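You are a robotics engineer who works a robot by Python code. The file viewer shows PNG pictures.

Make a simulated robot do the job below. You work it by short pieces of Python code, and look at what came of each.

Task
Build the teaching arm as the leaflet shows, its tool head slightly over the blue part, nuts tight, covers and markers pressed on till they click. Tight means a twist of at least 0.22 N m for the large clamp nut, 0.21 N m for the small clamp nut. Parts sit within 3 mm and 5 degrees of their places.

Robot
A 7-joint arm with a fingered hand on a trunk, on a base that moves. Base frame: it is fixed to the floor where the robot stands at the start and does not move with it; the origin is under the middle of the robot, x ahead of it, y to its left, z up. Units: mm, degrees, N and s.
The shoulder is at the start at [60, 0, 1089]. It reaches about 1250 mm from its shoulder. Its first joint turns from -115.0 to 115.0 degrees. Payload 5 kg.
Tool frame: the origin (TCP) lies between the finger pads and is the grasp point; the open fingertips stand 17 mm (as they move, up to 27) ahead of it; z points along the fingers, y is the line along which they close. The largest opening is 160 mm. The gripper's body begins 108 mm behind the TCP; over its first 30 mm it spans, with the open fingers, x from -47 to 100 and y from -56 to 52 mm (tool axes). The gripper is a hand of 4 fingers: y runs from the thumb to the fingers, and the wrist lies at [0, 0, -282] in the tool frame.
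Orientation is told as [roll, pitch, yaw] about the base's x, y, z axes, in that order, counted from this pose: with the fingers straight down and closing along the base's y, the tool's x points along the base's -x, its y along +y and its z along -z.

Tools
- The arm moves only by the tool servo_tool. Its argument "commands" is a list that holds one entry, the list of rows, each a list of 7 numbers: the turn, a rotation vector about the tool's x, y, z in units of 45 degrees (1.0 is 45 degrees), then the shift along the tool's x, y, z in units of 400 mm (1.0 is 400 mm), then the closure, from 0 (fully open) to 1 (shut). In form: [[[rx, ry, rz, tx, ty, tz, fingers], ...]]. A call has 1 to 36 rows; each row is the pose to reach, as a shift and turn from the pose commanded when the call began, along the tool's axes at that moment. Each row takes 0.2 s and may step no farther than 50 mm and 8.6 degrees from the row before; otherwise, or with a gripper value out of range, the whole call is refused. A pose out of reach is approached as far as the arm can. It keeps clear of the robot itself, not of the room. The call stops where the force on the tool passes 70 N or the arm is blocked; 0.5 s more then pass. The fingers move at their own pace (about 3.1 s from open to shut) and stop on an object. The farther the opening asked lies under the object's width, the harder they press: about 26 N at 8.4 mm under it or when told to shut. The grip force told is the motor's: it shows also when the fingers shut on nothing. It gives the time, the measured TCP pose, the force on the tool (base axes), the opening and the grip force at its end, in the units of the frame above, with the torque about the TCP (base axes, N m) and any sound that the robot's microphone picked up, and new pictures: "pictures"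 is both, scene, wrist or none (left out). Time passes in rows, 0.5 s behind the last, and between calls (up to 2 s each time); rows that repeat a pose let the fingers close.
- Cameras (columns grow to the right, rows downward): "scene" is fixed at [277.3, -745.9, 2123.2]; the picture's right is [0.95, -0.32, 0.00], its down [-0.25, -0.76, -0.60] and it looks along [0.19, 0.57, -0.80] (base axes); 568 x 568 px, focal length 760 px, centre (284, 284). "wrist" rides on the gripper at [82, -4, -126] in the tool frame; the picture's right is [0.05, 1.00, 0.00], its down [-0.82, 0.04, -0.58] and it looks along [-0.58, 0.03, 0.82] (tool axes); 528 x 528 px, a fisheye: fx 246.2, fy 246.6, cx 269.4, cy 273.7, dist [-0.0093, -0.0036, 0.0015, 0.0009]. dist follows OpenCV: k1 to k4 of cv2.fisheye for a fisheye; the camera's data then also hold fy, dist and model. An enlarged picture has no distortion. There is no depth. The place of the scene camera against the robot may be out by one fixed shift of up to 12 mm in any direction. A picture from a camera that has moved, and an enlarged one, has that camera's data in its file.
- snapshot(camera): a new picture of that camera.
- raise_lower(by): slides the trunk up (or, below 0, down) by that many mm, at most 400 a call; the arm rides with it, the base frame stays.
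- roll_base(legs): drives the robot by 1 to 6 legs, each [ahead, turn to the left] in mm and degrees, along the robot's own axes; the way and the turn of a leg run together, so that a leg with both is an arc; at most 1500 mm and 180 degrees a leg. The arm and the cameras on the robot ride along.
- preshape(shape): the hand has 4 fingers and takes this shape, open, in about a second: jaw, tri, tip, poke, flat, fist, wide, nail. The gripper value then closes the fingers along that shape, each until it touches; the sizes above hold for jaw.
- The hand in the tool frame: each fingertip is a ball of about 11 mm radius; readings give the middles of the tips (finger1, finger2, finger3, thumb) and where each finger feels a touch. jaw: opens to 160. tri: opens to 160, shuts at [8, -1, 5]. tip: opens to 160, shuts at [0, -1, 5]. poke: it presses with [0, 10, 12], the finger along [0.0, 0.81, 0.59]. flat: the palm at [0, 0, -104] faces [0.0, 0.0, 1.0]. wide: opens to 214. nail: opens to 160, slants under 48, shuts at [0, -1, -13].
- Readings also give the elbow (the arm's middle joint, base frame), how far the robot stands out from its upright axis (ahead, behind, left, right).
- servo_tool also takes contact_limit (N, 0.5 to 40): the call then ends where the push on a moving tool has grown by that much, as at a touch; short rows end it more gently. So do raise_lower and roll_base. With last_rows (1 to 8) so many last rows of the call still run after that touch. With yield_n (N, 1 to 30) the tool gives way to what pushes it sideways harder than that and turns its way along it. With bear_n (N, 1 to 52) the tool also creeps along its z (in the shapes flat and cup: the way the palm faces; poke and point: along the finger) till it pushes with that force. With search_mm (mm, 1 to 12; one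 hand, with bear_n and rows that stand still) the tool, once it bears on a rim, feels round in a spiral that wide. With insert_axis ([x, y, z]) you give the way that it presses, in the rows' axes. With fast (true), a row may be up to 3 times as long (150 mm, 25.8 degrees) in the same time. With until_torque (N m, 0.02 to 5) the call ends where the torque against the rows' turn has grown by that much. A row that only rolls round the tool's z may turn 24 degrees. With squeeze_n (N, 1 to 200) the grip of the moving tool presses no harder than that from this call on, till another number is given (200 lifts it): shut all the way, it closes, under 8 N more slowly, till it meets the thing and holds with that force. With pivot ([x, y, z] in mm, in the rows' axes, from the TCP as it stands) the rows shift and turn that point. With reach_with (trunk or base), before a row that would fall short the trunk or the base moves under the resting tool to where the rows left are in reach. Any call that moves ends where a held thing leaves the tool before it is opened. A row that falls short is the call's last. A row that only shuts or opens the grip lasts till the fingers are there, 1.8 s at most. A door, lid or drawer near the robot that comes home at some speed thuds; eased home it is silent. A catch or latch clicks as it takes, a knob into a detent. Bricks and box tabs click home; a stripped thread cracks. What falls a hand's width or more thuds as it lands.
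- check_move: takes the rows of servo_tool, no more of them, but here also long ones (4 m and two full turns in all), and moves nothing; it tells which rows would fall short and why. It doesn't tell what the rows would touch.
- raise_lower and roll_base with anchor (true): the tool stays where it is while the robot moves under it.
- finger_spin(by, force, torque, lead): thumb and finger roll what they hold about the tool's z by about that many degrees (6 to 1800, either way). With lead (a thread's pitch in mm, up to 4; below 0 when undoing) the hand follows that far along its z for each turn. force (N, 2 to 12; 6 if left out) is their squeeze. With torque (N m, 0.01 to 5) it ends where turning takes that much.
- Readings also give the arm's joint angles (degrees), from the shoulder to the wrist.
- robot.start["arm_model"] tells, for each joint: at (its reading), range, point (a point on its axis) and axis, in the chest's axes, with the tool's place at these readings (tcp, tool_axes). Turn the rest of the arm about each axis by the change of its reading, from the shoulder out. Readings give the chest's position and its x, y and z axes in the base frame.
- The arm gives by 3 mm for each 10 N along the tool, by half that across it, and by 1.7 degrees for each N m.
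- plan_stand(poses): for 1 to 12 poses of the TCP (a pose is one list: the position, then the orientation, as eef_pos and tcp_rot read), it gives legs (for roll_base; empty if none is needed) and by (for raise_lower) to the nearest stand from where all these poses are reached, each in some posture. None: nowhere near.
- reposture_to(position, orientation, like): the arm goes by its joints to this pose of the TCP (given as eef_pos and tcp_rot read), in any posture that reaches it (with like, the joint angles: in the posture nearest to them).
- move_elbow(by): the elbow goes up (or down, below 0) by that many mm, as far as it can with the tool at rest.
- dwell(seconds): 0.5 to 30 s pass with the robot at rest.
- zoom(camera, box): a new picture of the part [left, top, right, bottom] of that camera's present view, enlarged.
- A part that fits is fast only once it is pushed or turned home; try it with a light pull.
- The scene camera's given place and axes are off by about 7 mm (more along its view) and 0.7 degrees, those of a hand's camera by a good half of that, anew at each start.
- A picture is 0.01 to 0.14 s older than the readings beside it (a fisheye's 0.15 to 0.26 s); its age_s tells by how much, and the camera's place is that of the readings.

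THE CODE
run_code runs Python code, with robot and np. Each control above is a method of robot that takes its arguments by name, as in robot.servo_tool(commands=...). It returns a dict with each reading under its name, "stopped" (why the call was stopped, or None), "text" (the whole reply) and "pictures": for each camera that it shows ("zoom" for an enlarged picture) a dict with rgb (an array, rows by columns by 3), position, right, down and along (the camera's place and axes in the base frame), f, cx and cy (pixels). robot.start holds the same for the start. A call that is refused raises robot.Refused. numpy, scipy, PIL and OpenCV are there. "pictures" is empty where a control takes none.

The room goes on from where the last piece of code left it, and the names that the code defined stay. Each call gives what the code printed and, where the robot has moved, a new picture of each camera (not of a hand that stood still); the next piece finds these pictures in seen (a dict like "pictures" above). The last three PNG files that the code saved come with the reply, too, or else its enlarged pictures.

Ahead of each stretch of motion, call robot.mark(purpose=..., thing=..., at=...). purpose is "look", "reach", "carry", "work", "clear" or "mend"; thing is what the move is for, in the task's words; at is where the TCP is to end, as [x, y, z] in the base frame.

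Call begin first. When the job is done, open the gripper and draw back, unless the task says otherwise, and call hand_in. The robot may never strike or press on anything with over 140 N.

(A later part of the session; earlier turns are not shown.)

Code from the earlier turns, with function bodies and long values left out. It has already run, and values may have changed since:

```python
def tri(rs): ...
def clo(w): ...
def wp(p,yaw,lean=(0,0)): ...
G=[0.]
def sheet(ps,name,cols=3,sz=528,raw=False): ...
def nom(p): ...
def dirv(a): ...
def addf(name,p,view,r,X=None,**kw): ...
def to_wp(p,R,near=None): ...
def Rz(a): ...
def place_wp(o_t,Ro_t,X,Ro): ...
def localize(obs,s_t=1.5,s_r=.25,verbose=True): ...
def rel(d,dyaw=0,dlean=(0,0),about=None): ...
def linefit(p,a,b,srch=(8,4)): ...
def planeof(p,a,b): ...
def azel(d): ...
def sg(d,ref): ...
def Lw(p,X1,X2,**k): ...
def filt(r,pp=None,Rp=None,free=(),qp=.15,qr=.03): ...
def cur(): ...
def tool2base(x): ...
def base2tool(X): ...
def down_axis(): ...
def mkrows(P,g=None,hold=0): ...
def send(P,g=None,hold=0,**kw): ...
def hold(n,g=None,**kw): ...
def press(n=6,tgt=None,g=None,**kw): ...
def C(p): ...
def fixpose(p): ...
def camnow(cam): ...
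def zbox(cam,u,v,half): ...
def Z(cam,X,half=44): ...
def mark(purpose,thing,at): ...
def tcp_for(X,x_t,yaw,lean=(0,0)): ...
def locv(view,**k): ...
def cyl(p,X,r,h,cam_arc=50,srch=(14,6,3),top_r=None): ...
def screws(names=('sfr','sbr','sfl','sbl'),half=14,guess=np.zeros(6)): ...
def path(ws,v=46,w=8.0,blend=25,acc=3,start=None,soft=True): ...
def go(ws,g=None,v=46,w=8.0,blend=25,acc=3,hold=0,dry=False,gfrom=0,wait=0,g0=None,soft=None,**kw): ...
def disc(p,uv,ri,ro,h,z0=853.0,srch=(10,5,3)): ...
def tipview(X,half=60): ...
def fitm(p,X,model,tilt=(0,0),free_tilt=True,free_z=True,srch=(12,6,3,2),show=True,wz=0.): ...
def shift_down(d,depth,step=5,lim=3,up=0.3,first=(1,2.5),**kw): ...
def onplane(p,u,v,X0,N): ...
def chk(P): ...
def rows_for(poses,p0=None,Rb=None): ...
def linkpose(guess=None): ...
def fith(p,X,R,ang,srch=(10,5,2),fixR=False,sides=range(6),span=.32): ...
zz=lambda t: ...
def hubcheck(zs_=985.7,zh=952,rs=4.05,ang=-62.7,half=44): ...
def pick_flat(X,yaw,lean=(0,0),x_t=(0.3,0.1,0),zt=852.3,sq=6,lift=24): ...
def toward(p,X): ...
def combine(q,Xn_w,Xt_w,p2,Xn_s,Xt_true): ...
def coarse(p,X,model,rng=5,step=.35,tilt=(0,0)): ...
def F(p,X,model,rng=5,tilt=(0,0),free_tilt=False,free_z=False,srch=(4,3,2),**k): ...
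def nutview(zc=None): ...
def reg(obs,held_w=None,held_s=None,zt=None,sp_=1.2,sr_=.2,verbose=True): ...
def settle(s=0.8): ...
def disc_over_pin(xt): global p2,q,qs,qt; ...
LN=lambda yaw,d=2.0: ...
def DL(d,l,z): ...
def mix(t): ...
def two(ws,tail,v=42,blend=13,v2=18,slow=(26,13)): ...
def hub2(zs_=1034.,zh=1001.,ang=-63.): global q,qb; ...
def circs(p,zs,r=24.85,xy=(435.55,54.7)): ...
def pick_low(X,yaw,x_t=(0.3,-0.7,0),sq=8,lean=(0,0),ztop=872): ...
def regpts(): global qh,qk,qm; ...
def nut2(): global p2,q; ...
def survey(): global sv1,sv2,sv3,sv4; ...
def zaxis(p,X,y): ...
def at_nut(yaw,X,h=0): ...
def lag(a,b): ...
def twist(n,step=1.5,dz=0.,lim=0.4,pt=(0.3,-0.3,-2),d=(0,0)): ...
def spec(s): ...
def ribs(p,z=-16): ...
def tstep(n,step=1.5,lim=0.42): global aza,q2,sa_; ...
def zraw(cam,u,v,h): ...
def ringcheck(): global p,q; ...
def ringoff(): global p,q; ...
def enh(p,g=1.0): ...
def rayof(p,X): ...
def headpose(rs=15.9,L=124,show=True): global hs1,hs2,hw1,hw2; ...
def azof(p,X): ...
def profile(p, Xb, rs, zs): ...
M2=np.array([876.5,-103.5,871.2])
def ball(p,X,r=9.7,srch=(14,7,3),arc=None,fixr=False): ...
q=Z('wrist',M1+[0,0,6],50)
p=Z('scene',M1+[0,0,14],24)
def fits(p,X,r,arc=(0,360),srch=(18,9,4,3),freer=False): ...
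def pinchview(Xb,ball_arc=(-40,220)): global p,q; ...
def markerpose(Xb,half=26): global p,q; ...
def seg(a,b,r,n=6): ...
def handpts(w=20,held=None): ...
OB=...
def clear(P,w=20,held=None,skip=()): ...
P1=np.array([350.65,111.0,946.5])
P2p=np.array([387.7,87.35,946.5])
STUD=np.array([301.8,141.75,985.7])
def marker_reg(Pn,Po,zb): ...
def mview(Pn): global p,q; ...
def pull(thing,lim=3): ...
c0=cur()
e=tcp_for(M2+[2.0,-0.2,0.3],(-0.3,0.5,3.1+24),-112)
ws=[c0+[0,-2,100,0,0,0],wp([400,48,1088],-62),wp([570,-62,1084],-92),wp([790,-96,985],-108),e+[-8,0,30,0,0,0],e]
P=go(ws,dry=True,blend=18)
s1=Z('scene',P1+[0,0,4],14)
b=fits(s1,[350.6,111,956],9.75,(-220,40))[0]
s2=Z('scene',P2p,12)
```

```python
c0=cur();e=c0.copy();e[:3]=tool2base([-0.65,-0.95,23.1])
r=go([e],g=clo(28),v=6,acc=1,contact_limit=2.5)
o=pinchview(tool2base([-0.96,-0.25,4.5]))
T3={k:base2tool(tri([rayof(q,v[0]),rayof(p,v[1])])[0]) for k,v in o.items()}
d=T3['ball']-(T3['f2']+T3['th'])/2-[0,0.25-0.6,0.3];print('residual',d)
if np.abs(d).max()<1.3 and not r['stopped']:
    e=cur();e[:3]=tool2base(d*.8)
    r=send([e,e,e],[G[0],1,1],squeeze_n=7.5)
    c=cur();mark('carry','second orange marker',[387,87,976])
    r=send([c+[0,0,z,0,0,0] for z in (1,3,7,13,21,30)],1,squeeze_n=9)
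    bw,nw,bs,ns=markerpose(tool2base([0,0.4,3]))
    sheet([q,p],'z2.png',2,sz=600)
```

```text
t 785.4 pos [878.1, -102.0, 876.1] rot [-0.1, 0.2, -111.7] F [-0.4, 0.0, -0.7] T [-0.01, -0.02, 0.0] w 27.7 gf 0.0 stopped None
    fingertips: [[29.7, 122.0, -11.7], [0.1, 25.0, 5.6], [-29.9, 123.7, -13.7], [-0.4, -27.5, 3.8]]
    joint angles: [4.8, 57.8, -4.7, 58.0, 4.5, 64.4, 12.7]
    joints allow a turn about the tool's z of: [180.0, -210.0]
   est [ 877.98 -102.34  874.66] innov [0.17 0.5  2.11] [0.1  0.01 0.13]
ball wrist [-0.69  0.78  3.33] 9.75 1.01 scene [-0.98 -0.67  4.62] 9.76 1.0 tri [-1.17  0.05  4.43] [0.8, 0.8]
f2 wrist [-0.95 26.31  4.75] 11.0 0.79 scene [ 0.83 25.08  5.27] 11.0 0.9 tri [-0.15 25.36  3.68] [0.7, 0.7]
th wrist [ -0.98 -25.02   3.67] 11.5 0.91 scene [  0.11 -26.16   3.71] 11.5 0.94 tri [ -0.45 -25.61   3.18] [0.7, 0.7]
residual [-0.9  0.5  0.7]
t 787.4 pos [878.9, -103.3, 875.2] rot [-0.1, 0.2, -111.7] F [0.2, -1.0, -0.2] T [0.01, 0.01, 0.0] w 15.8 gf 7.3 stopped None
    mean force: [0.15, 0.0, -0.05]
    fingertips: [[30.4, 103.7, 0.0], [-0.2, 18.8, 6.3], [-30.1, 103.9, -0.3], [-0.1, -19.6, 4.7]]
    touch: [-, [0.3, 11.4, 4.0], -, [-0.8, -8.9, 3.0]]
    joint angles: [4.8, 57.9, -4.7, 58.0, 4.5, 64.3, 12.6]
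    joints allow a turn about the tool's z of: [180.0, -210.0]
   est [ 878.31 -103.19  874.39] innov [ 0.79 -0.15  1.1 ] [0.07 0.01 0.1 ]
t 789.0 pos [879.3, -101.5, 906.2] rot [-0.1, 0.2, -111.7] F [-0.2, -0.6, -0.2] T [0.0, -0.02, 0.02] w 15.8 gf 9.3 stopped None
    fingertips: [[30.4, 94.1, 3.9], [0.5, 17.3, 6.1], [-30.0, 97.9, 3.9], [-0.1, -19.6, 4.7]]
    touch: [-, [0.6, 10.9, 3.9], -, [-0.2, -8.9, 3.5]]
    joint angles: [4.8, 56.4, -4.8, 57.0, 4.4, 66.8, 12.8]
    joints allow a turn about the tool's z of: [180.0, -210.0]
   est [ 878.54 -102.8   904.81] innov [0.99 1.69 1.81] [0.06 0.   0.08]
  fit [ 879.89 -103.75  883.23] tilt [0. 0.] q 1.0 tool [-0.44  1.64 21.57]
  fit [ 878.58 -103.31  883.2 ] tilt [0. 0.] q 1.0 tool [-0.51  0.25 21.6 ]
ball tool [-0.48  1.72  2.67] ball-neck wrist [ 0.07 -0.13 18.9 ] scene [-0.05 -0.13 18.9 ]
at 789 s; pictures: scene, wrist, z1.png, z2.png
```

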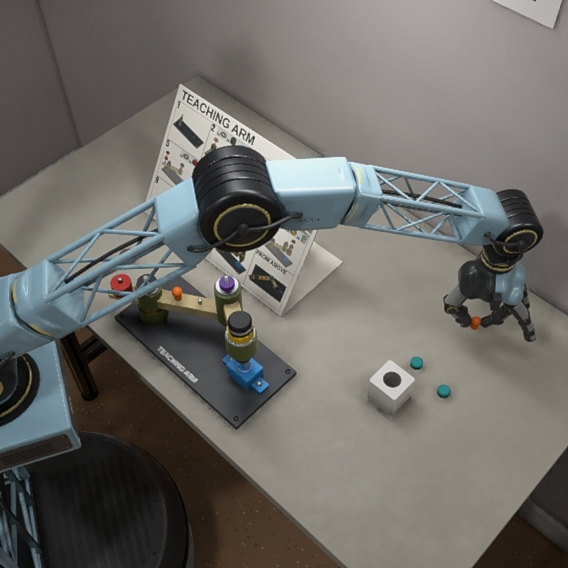

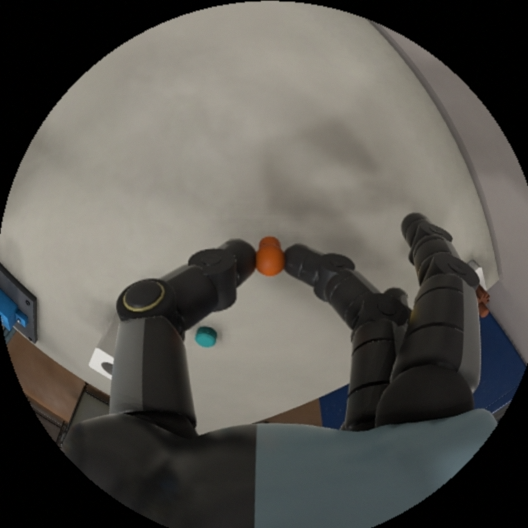

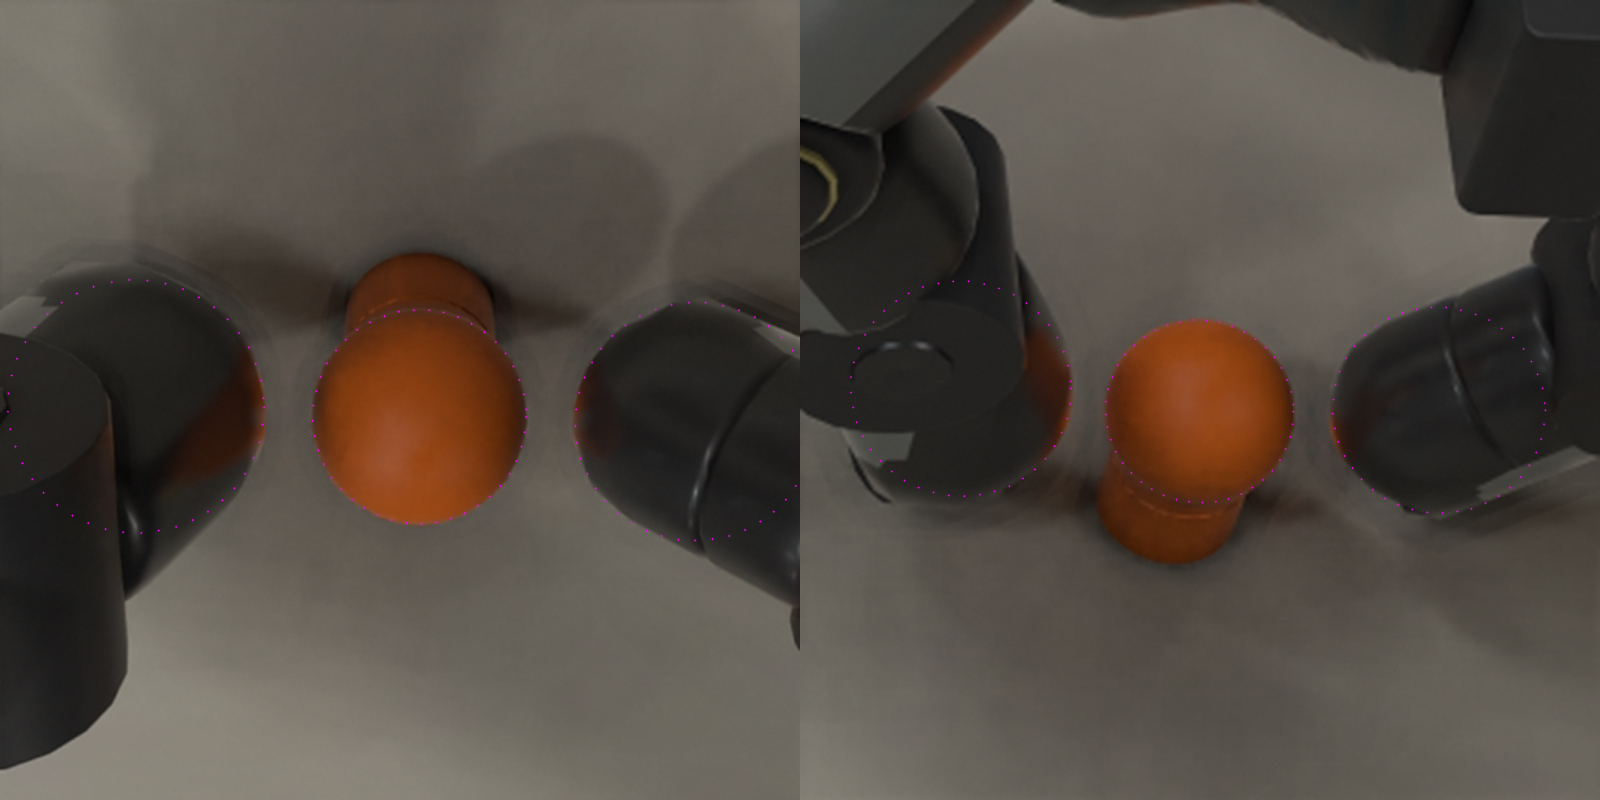

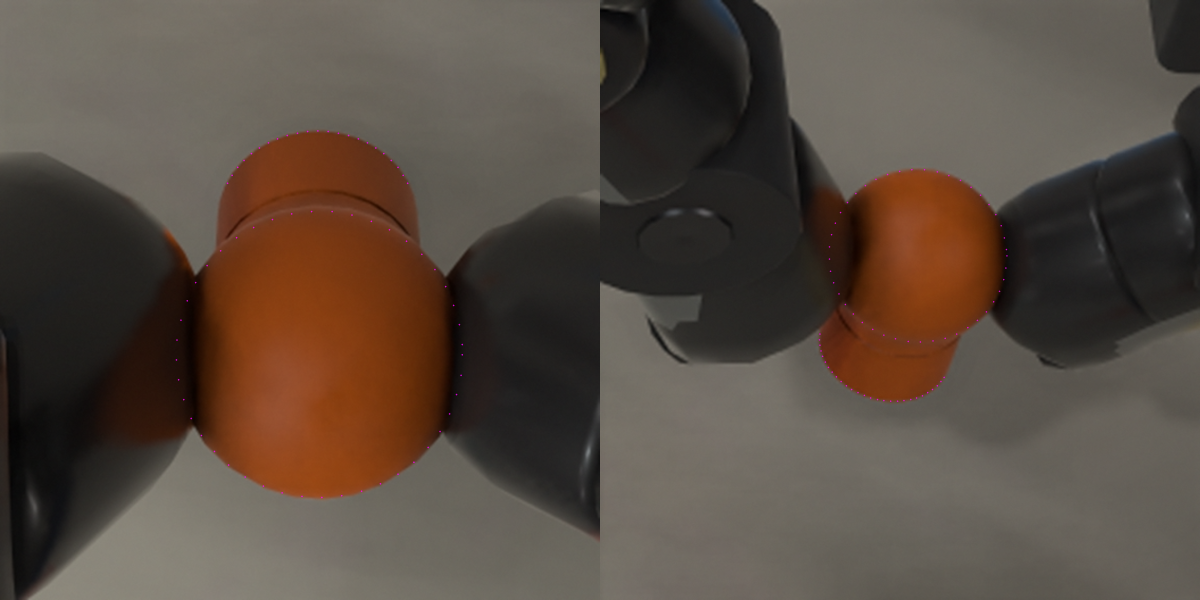

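```python
OB['m1']=(350.6,111,10,934,966)
e=tcp_for(P2p+[0.9,0.3,5+1.8],(-0.44,1.64,21.57),-53)
ws=[wp([830,-96,962],-110),wp([570,-56,1088],-92),wp([420,30,1094],-62),e+[-4,0,100,0,0,0],e+[-2,0,50,0,0,0],e]
P=go(ws,dry=True,v=40,acc=5,blend=16);clear(np.vstack([P,e-[0,0,18,0,0,0]]),20,(0,0,14,11));clear([e-[0,0,18,0,0,0]]*1,36) if False else None
```

```text
24 every row is in reach
clearance (mm,row): {'head': (28, np.float64(14.6)), 'elbow': (15, np.float64(21.1)), 'estud': (12, np.float64(25.0)), 'main': (52, np.float64(24.3)), 'cw': (106, np.float64(25.0)), 'stand': (92, np.float64(5.8)), 'm1': (18, np.float64(25.0)), 'leaflet': (48, np.float64(25.0))}
at 789 s; pictures: scene, wrist
```

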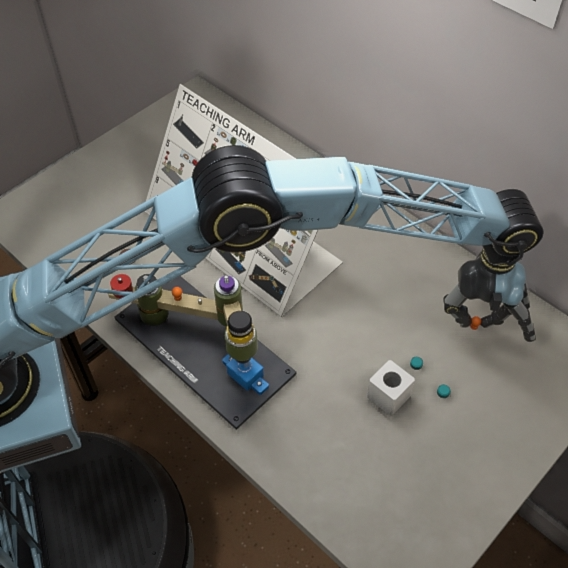

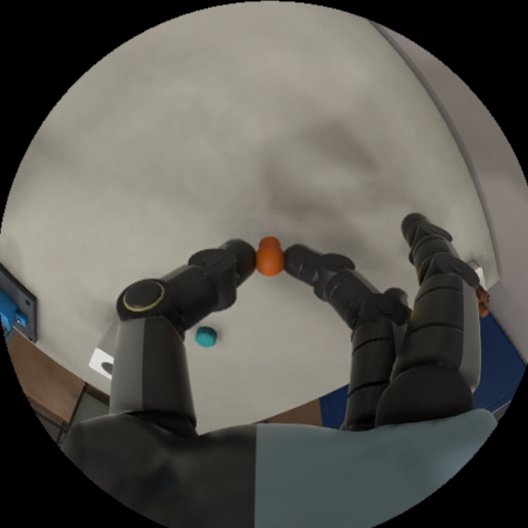

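```python
mark('carry','second orange marker',e)
r=go(ws,g=1,v=40,acc=5,blend=16)
settle(.9)
bw,nw,bs,ns=markerpose(tool2base([-.4,1.6,2.7]))
sheet([q,p],'z1.png',2,sz=600)
Pn=P2p;Pb=np.array([Pn[0],Pn[1],934.7]);B1=np.array([350.6,111.1,956.1])
qa=Z('wrist',STUD,22);A=F(qa,STUD,[(3.95,0,(0,360))],rng=4)[0]
qb=Z('wrist',B1,20);B=fits(qb,B1+[1.3,.5,1.8],9.75,(-20,200),srch=(40,20,10,5,3));print(B)
qc=Z('wrist',Pb,16);Cc=F(qc,Pb,[(3.95,0,(-75,75))],rng=3.5)[0]
sheet([qa,qb,qc],'z2.png',3,sz=500)
obs=[(qa,A,STUD,.5),(qb,B[0],B1,.25),(qc,Cc,Pb,.25)]
x=reg(obs,(q,nw),(p,ns),zt=2,sp_=2)
x2=reg(obs,(q,bw),(p,bs),zt=2,sp_=2)
```

```text
t 794.3 pos [386.6, 87.8, 976.2] rot [0.0, 0.0, -53.1] F [-0.1, -0.2, 0.7] T [0.02, 0.04, -0.01] w 15.9 gf 9.2 stopped None
    fingertips: [[30.4, 94.1, 3.9], [0.5, 17.3, 6.1], [-30.0, 97.9, 3.9], [-0.1, -19.6, 4.7]]
    touch: [-, [0.1, 10.9, 3.7], -, [-0.5, -9.4, 3.2]]
    joint angles: [-4.0, 2.4, 8.7, 137.9, -0.5, 39.8, -23.7]
    joints allow a turn about the tool's z of: [190.0, -150.0]
   est [386.77  87.49 975.68] innov [-0.43  0.79  1.33] [ 0.   0.  -0.1]
   est [386.7   87.42 975.84] innov [-0.17 -0.19  0.42] [ 0.    0.   -0.06]
  fit [388.43  88.14 954.41] tilt [0. 0.] q 1.0 tool [-0.46  1.81 21.44]
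  fit [387.36  87.96 954.27] tilt [0. 0.] q 0.64 tool [ 0.04  0.85 21.57]
ball tool [-0.64  1.93  2.54] ball-neck wrist [ 0.2  -0.07 18.9 ] scene [ 0.14  0.03 18.9 ]
  fit [302.69 143.25 985.7 ] tilt [0. 0.] q 1.0 tool [ 95.12 -33.58  -9.86]
(array([351.2, 112.3, 957.6]), np.float64(9.75), 1.01)
  fit [388.8   87.72 934.7 ] tilt [0. 0.] q 1.0 tool [-1.02  1.86 41.14]
  pose corr [-0.75 -0.88 -0.81  0.08  0.03  0.13] held [387.32  87.71 954.6 ] +- [0.16 0.18 0.3 ] chi2 2.9
  res [1.  0.4 0.6 0.  0.1]
  pose corr [-0.75 -0.88 -0.81  0.08  0.03  0.13] held [387.46  87.7  973.54] +- [0.17 0.19 0.31] chi2 2.9
  res [1.  0.4 0.6 0.  0.1]
at 795 s; pictures: scene, wrist, z1.png, z2.png
```

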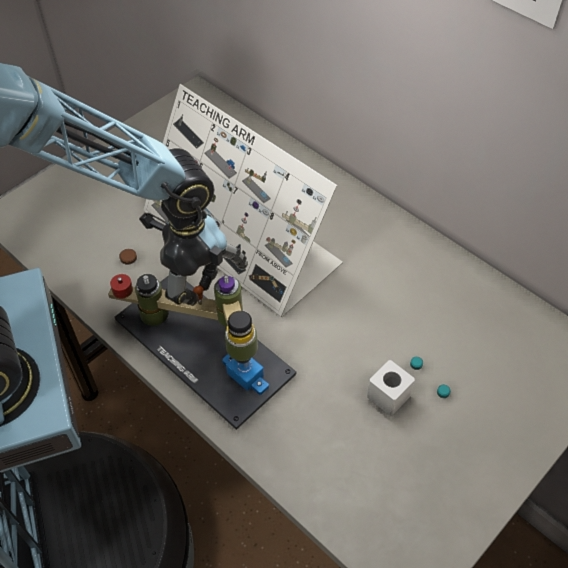

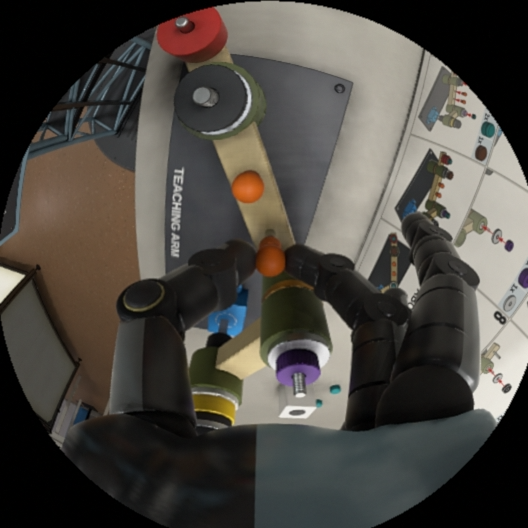

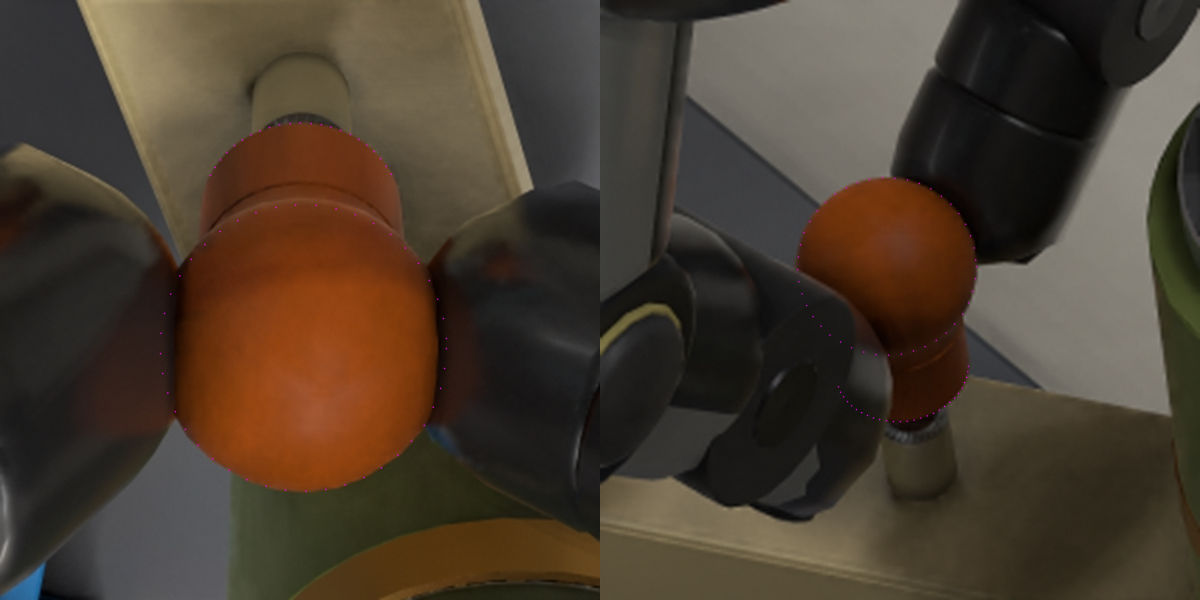

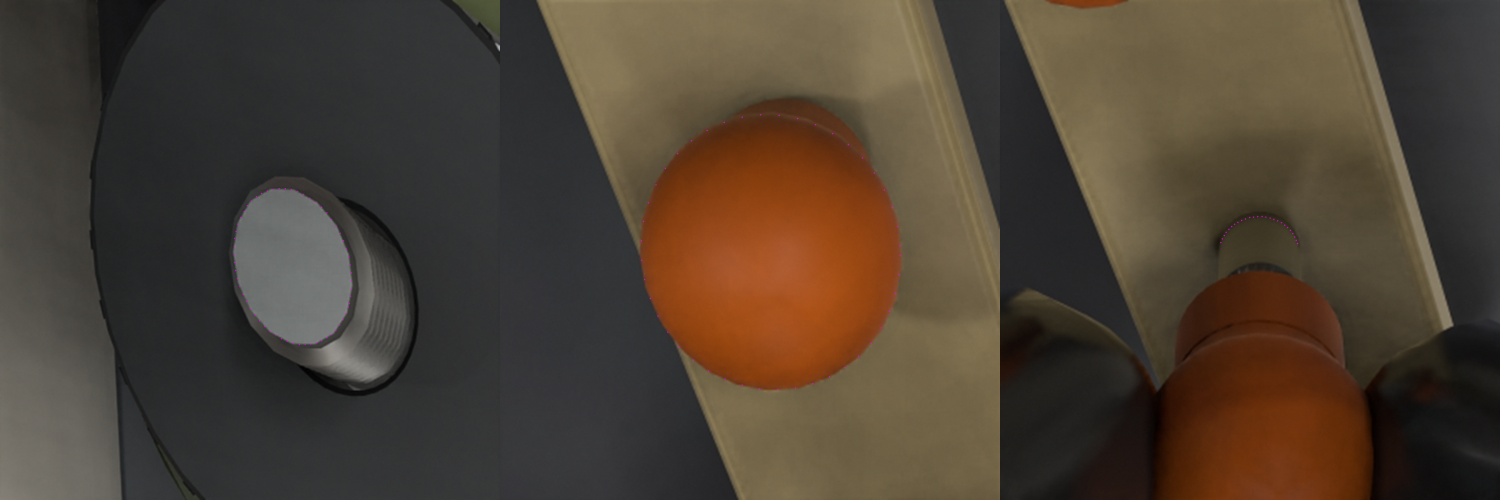

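```python
c0=cur()
mark('work','second orange marker',c0-[0,0,18,0,0,0])
r=shift_down([0.3,-0.3],21.5,step=2,lim=3.5,first=(1.5,4,6))
print('down',c0[2]-cur()[2])
mview(P2p)
```

```text
t 797.2 pos [388.1, 87.4, 967.9] rot [0.0, 0.0, -53.1] F [-0.1, 0.2, -0.1] T [-0.04, 0.02, -0.04] w 15.2 gf 9.0 stopped stopped in row 7: the force on the tool changed by as much as was asked; the commanded pose now lies on the row's line, as far along as the tool got
    fingertips: [[30.4, 94.1, 3.9], [0.4, 15.6, 4.6], [-30.0, 97.9, 3.9], [0.0, -17.2, 2.6]]
    touch: [-, [-0.4, 8.3, 3.8], -, [0.4, -10.7, 2.2]]
    joint angles: [-4.1, 3.5, 8.7, 138.2, -0.7, 38.4, -23.3]
    joints allow a turn about the tool's z of: [190.0, -150.0]
    stopped in row 7: the force on the tool changed by as much as was asked; the commanded pose now lies on the row's line, as far along as the tool got
   est [387.33  87.2  967.9 ] innov [1.1  0.28 0.  ] [ 0.    0.   -0.05]
down 7.944735709636461
ball if over the pin [386.74  87.48 966.16] neck end 947.2602426884401 ball in hand [-1.38  0.37  2.14]
at 797 s; pictures: scene, wrist, z1.png
```

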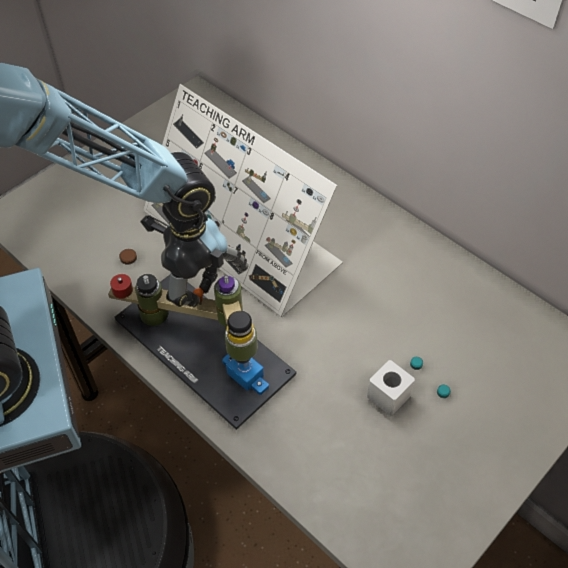

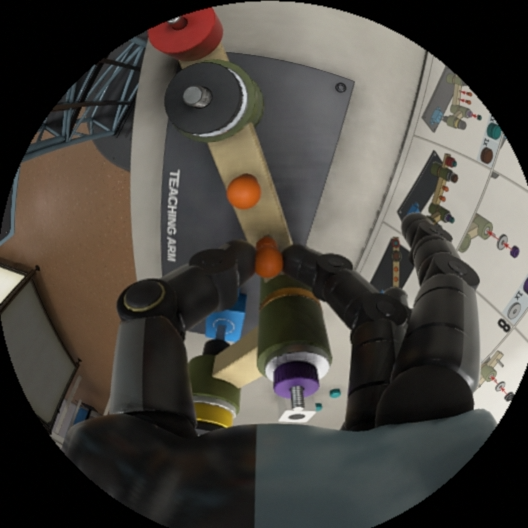

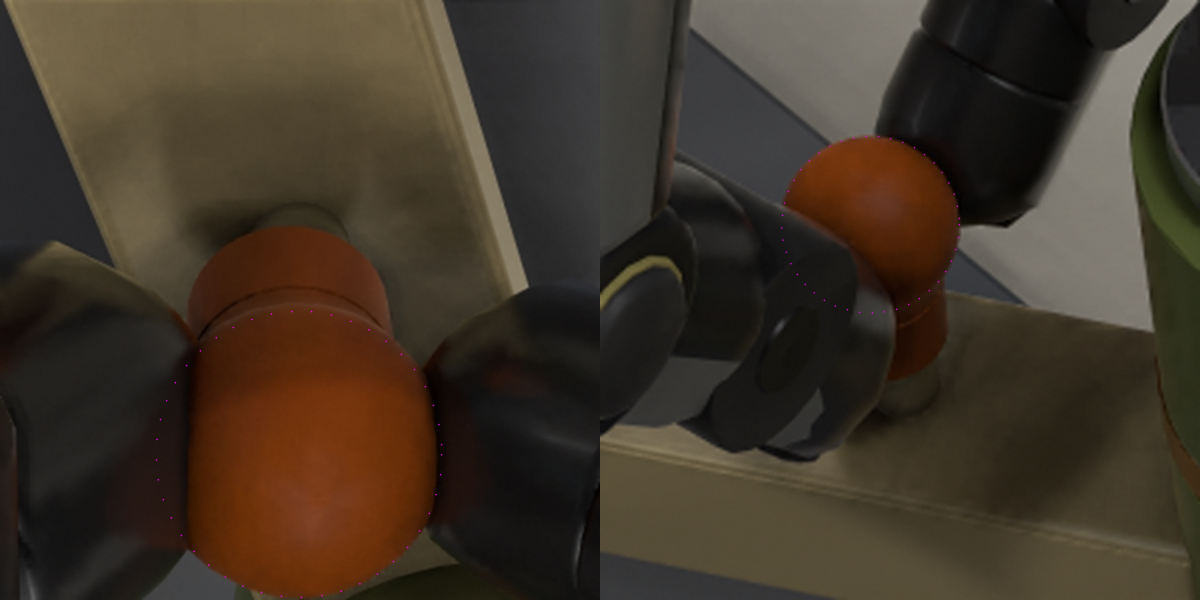

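```python
def m2check(Bt_):
    global bw,nw,bs,ns,obs,qa,qb,qc
    bw,nw,bs,ns=markerpose(tool2base(Bt_))
    qa=Z('wrist',STUD,22);A=F(qa,STUD,[(3.95,0,(0,360))],rng=4)[0]
    qb=Z('wrist',B1,20);B=fits(qb,B1+[1.0,.8,1.0],9.75,(-20,200),srch=(40,20,10,5,3));print(B)
    qc=Z('wrist',Pb,16);Cc=F(qc,Pb+[1,.4,0],[(3.95,0,(-50,50))],rng=2)[0]
    ps=Z('scene',Pb,10);print(F(ps,Pb,[(3.95,0,(-40,80))],rng=1.5)[0])
    sheet([q,p,qc,ps],'z1.png',2,sz=600)
    obs=[(qa,A,STUD,.5),(qb,B[0],B1,.25),(qc,Cc,Pb,.25)]
    x=reg(obs,(q,nw),(p,ns),zt=2,sp_=2)
    x2=reg(obs,(q,bw),(p,bs),zt=2,sp_=2)
    return x[6:],x2[6:]
N_,B_=m2check([-1.4,0.4,2.1])
```

```text
fit [387.56  86.11 946.88] tilt [0. 0.] q 1.0 tool [-1.01 -0.48 21.02]
  fit [386.05  86.95 947.56] tilt [0. 0.] q 0.58 tool [ 0.57 -1.17 20.34]
ball tool [-1.38  0.41  2.12] ball-neck wrist [ 0.93  0.24 18.9 ] scene [ 0.63  0.31 18.9 ]
  fit [302.   141.56 985.7 ] tilt [0. 0.] q 0.98 tool [ 94.73 -35.54 -17.8 ]
(array([351.1, 110.2, 957.5]), np.float64(9.75), 0.73)
  fit [388.46  86.1  934.7 ] tilt [0. 0.] q 1.0 tool [-1.56  0.24 33.2 ]
  fit [387.52  87.28 934.7 ] tilt [0. 0.] q 1.0 tool [-0.05  0.2  33.2 ]
[387.5  87.3 934.7]
  pose corr [-0.59  0.65 -1.54  0.04 -0.04  0.03] held [386.36  87.47 946.96] +- [0.16 0.17 0.3 ] chi2 6.9
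  res [1.1 0.9 1.2 0.6 1.3]
  pose corr [-0.62  0.53 -1.82  0.05 -0.14  0.01] held [387.03  87.82 965.86] +- [0.16 0.19 0.3 ] chi2 9.2
  res [1.  1.  1.4 0.8 1.5]
at 797 s; pictures: z1.png
```

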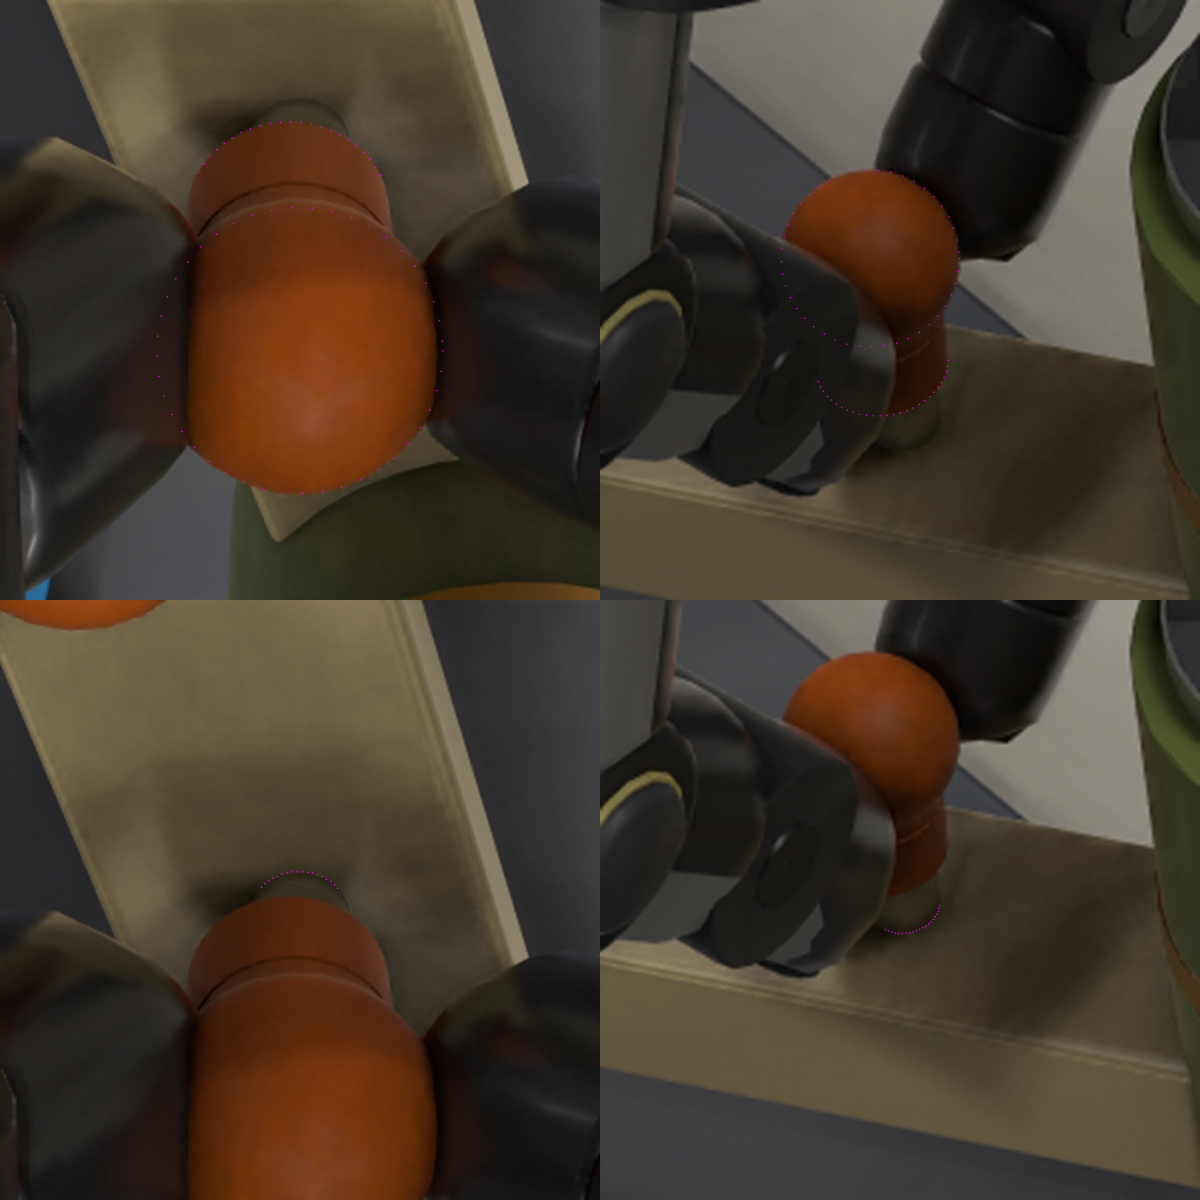

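```python
a=rel([1.2,-0.05,1.5],0,(0.8,-2.2),about=nw)
mark('mend','second orange marker',a)
c0=cur()
r=send([c0+[0,0,1.0,0,0,0],(a+c0)/2+[0,0,.6,0,0,0],a,a,a,a])
N_,B_=m2check([-1.4,0.4,2.1])
```

```text
t 798.5 pos [388.1, 86.3, 970.7] rot [2.4, -0.6, -53.1] F [0.7, -0.5, 0.4] T [0.01, -0.06, 0.0] w 15.2 gf 8.9 stopped None
    mean force: [0.16, -0.16, -0.28]
    fingertips: [[30.4, 94.1, 3.9], [0.4, 15.6, 4.6], [-30.0, 97.9, 3.9], [0.0, -17.2, 2.6]]
    touch: [-, [-0.2, 8.0, 2.6], -, [-0.2, -11.0, 1.7]]
    joint angles: [-3.7, 2.1, 8.6, 139.5, 0.2, 36.1, -24.7]
    joints allow a turn about the tool's z of: [190.0, -150.0]
   est [387.82  86.72 970.06] innov [ 0.38 -0.56  1.31] [ 0.16 -0.08 -0.02]
  fit [388.19  85.15 949.27] tilt [0. 0.] q 1.0 tool [-1.24 -1.47 20.76]
  fit [387.01  86.08 949.32] tilt [0. 0.] q 0.55 tool [ 0.21 -1.85 20.68]
ball tool [-1.75 -0.42  1.89] ball-neck wrist [ 0.41 -0.05 18.9 ] scene [ 0.06  0.17 18.9 ]
  fit [301.88 142.45 985.7 ] tilt [0. 0.] q 0.97 tool [ 95.99 -34.54 -18.14]
(array([351. , 110.9, 957.3]), np.float64(9.75), 0.65)
  fit [388.8   86.51 934.7 ] tilt [0. 0.] q 1.0 tool [-0.35 -0.75 35.36]
  fit [387.55  87.27 934.7 ] tilt [0. 0.] q 1.0 tool [ 1.01 -1.28 35.32]
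[387.6  87.3 934.7]
  pose corr [-0.38 -0.02 -1.86  0.08  0.02  0.1 ] held [387.04  86.01 949.39] +- [0.16 0.18 0.3 ] chi2 4.3
  res [1.2 0.5 0.4 0.1 0.2]
  pose corr [-0.4  -0.1  -2.06  0.08 -0.02  0.08] held [387.16  86.14 968.4 ] +- [0.17 0.19 0.31] chi2 5.1
  res [1.2 0.7 0.4 0.3 0.5]
at 799 s; pictures: scene, wrist, z1.png
```

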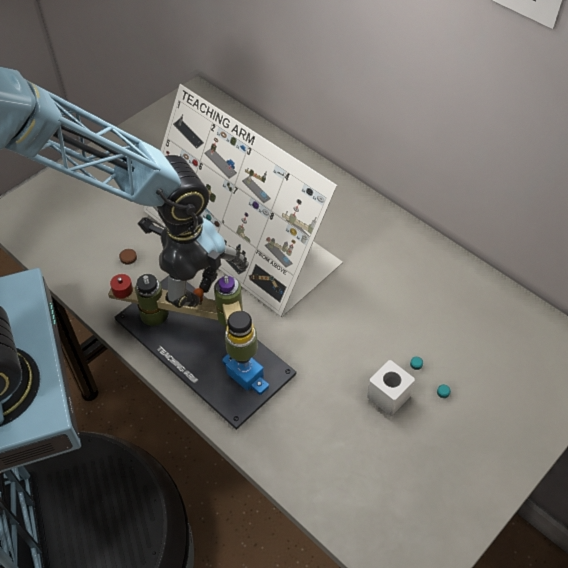

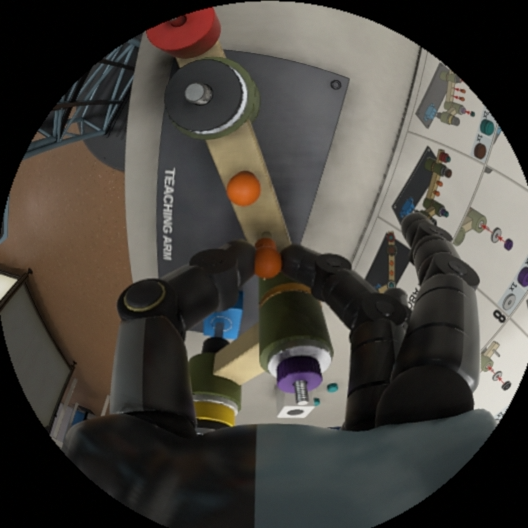

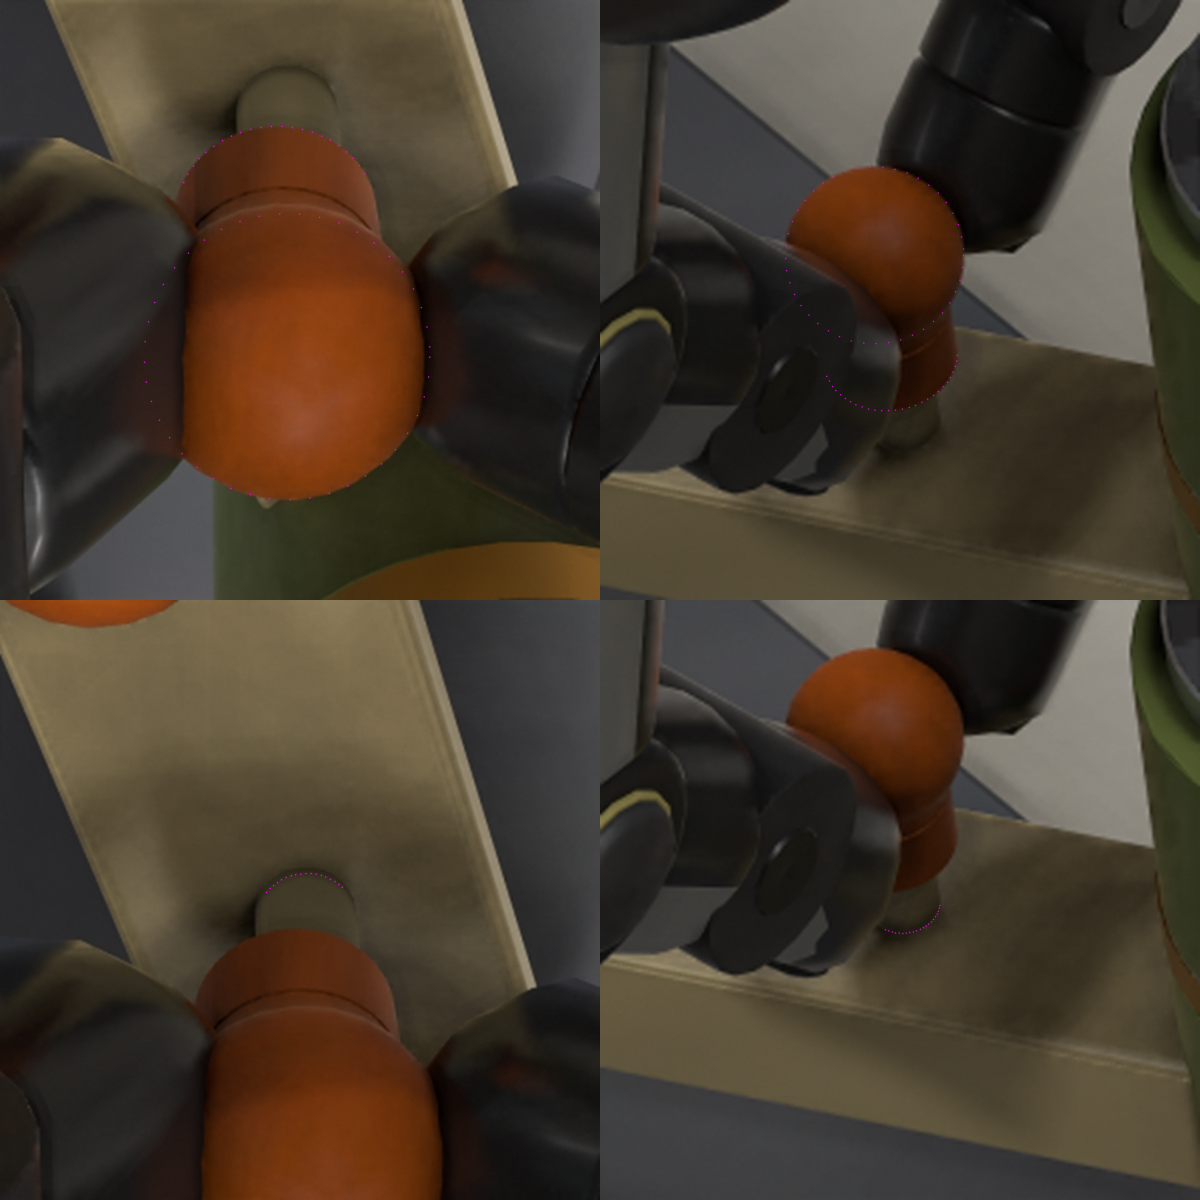

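```python
c0=cur()
mark('work','second orange marker',c0-[0,0,13,0,0,0])
r=shift_down([0.6,1.35],16,step=2,lim=3.5,first=(1,2.2,3.4,5),up=0)
print('down',c0[2]-cur()[2])
mview(P2p)
```

```text
t 801.6 pos [389.5, 88.5, 955.5] rot [2.4, -0.6, -53.1] F [-0.6, -1.6, 1.2] T [0.01, 0.03, 0.0] w 15.0 gf 9.4 stopped stopped in row 12: the force on the tool changed by as much as was asked; the commanded pose now lies on the row's line, as far along as the tool got
    fingertips: [[30.4, 94.1, 3.9], [0.4, 15.6, 4.6], [-30.0, 94.6, 4.4], [0.1, -16.6, 3.5]]
    touch: [-, [-0.2, 9.3, 2.8], -, [-0.3, -10.0, 2.0]]
    joint angles: [-4.0, 3.7, 8.7, 140.1, -0.2, 33.9, -24.0]
    joints allow a turn about the tool's z of: [200.0, -150.0]
    heard: snap
    stopped in row 12: the force on the tool changed by as much as was asked; the commanded pose now lies on the row's line, as far along as the tool got
   est [388.66  88.16 955.5 ] innov [1.08 0.43 0.  ] [ 0.13 -0.06 -0.02]
down 14.555821683113663
ball if over the pin [388.12  87.29 957.13] neck end 938.2275705925691 ball in hand [-1.54  1.11  2.02]
at 802 s; pictures: scene, wrist, z1.png
```

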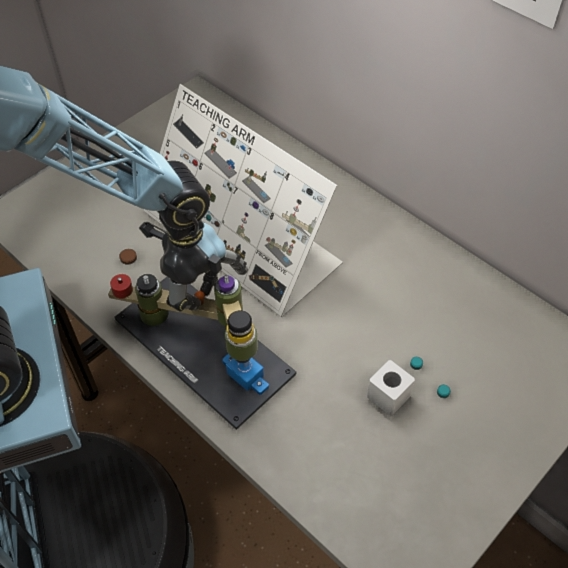

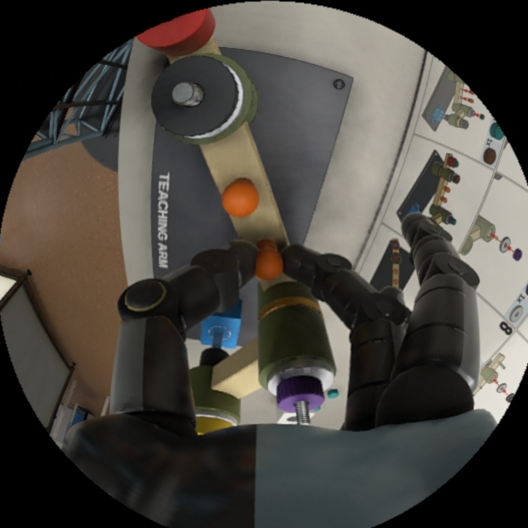

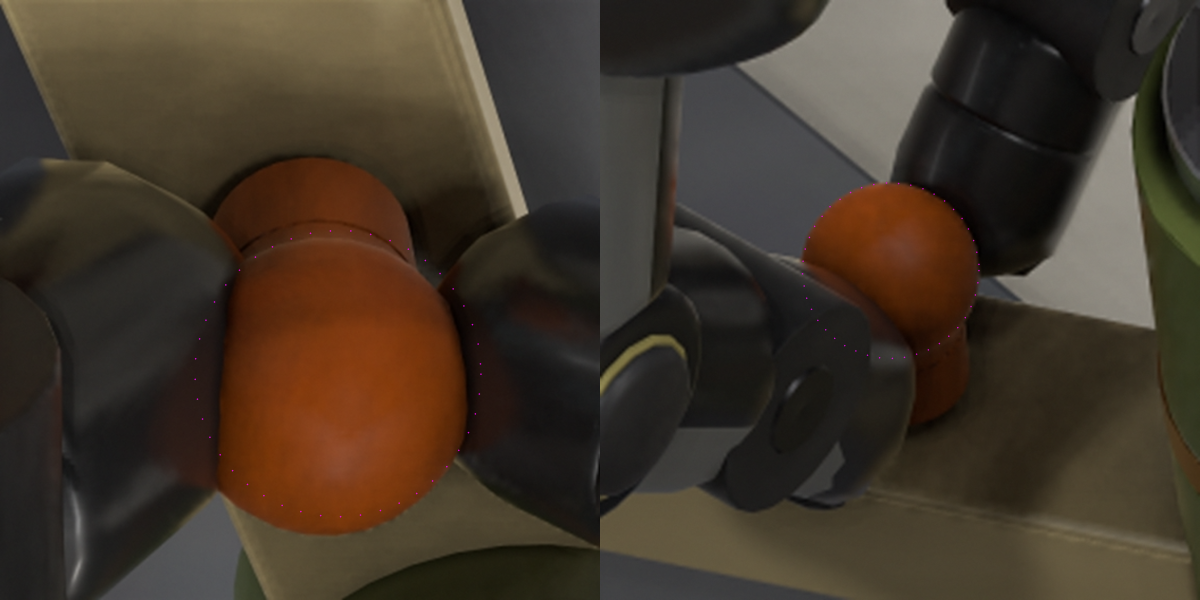

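```python
r=pull('second orange marker',4)
mview(P2p)
```

```text
t 803.0 pos [389.5, 88.4, 955.9] rot [2.4, -0.6, -53.1] F [-1.5, -0.4, -1.0] T [-0.01, -0.01, 0.0] w 14.3 gf 8.7 stopped stopped in row 5: the force on the tool changed by as much as was asked; the commanded pose now lies on the row's line, as far along as the tool got
    fingertips: [[30.4, 94.1, 3.9], [0.4, 15.6, 4.6], [-30.0, 94.6, 4.4], [0.1, -16.6, 3.5]]
    touch: [-, [0.4, 9.4, 3.3], -, [0.6, -9.1, 2.2]]
    joint angles: [-4.0, 3.7, 8.7, 140.1, -0.2, 33.9, -24.0]
    joints allow a turn about the tool's z of: [200.0, -150.0]
    stopped in row 5: the force on the tool changed by as much as was asked; the commanded pose now lies on the row's line, as far along as the tool got
   est [388.83  88.21 955.9 ] innov [0.84 0.24 0.  ] [ 0.1  -0.05 -0.01]
ball if over the pin [388.03  87.3  956.94] neck end 938.0384222473953 ball in hand [-2.28  0.23  1.56]
at 803 s; pictures: scene, wrist, z1.png
```

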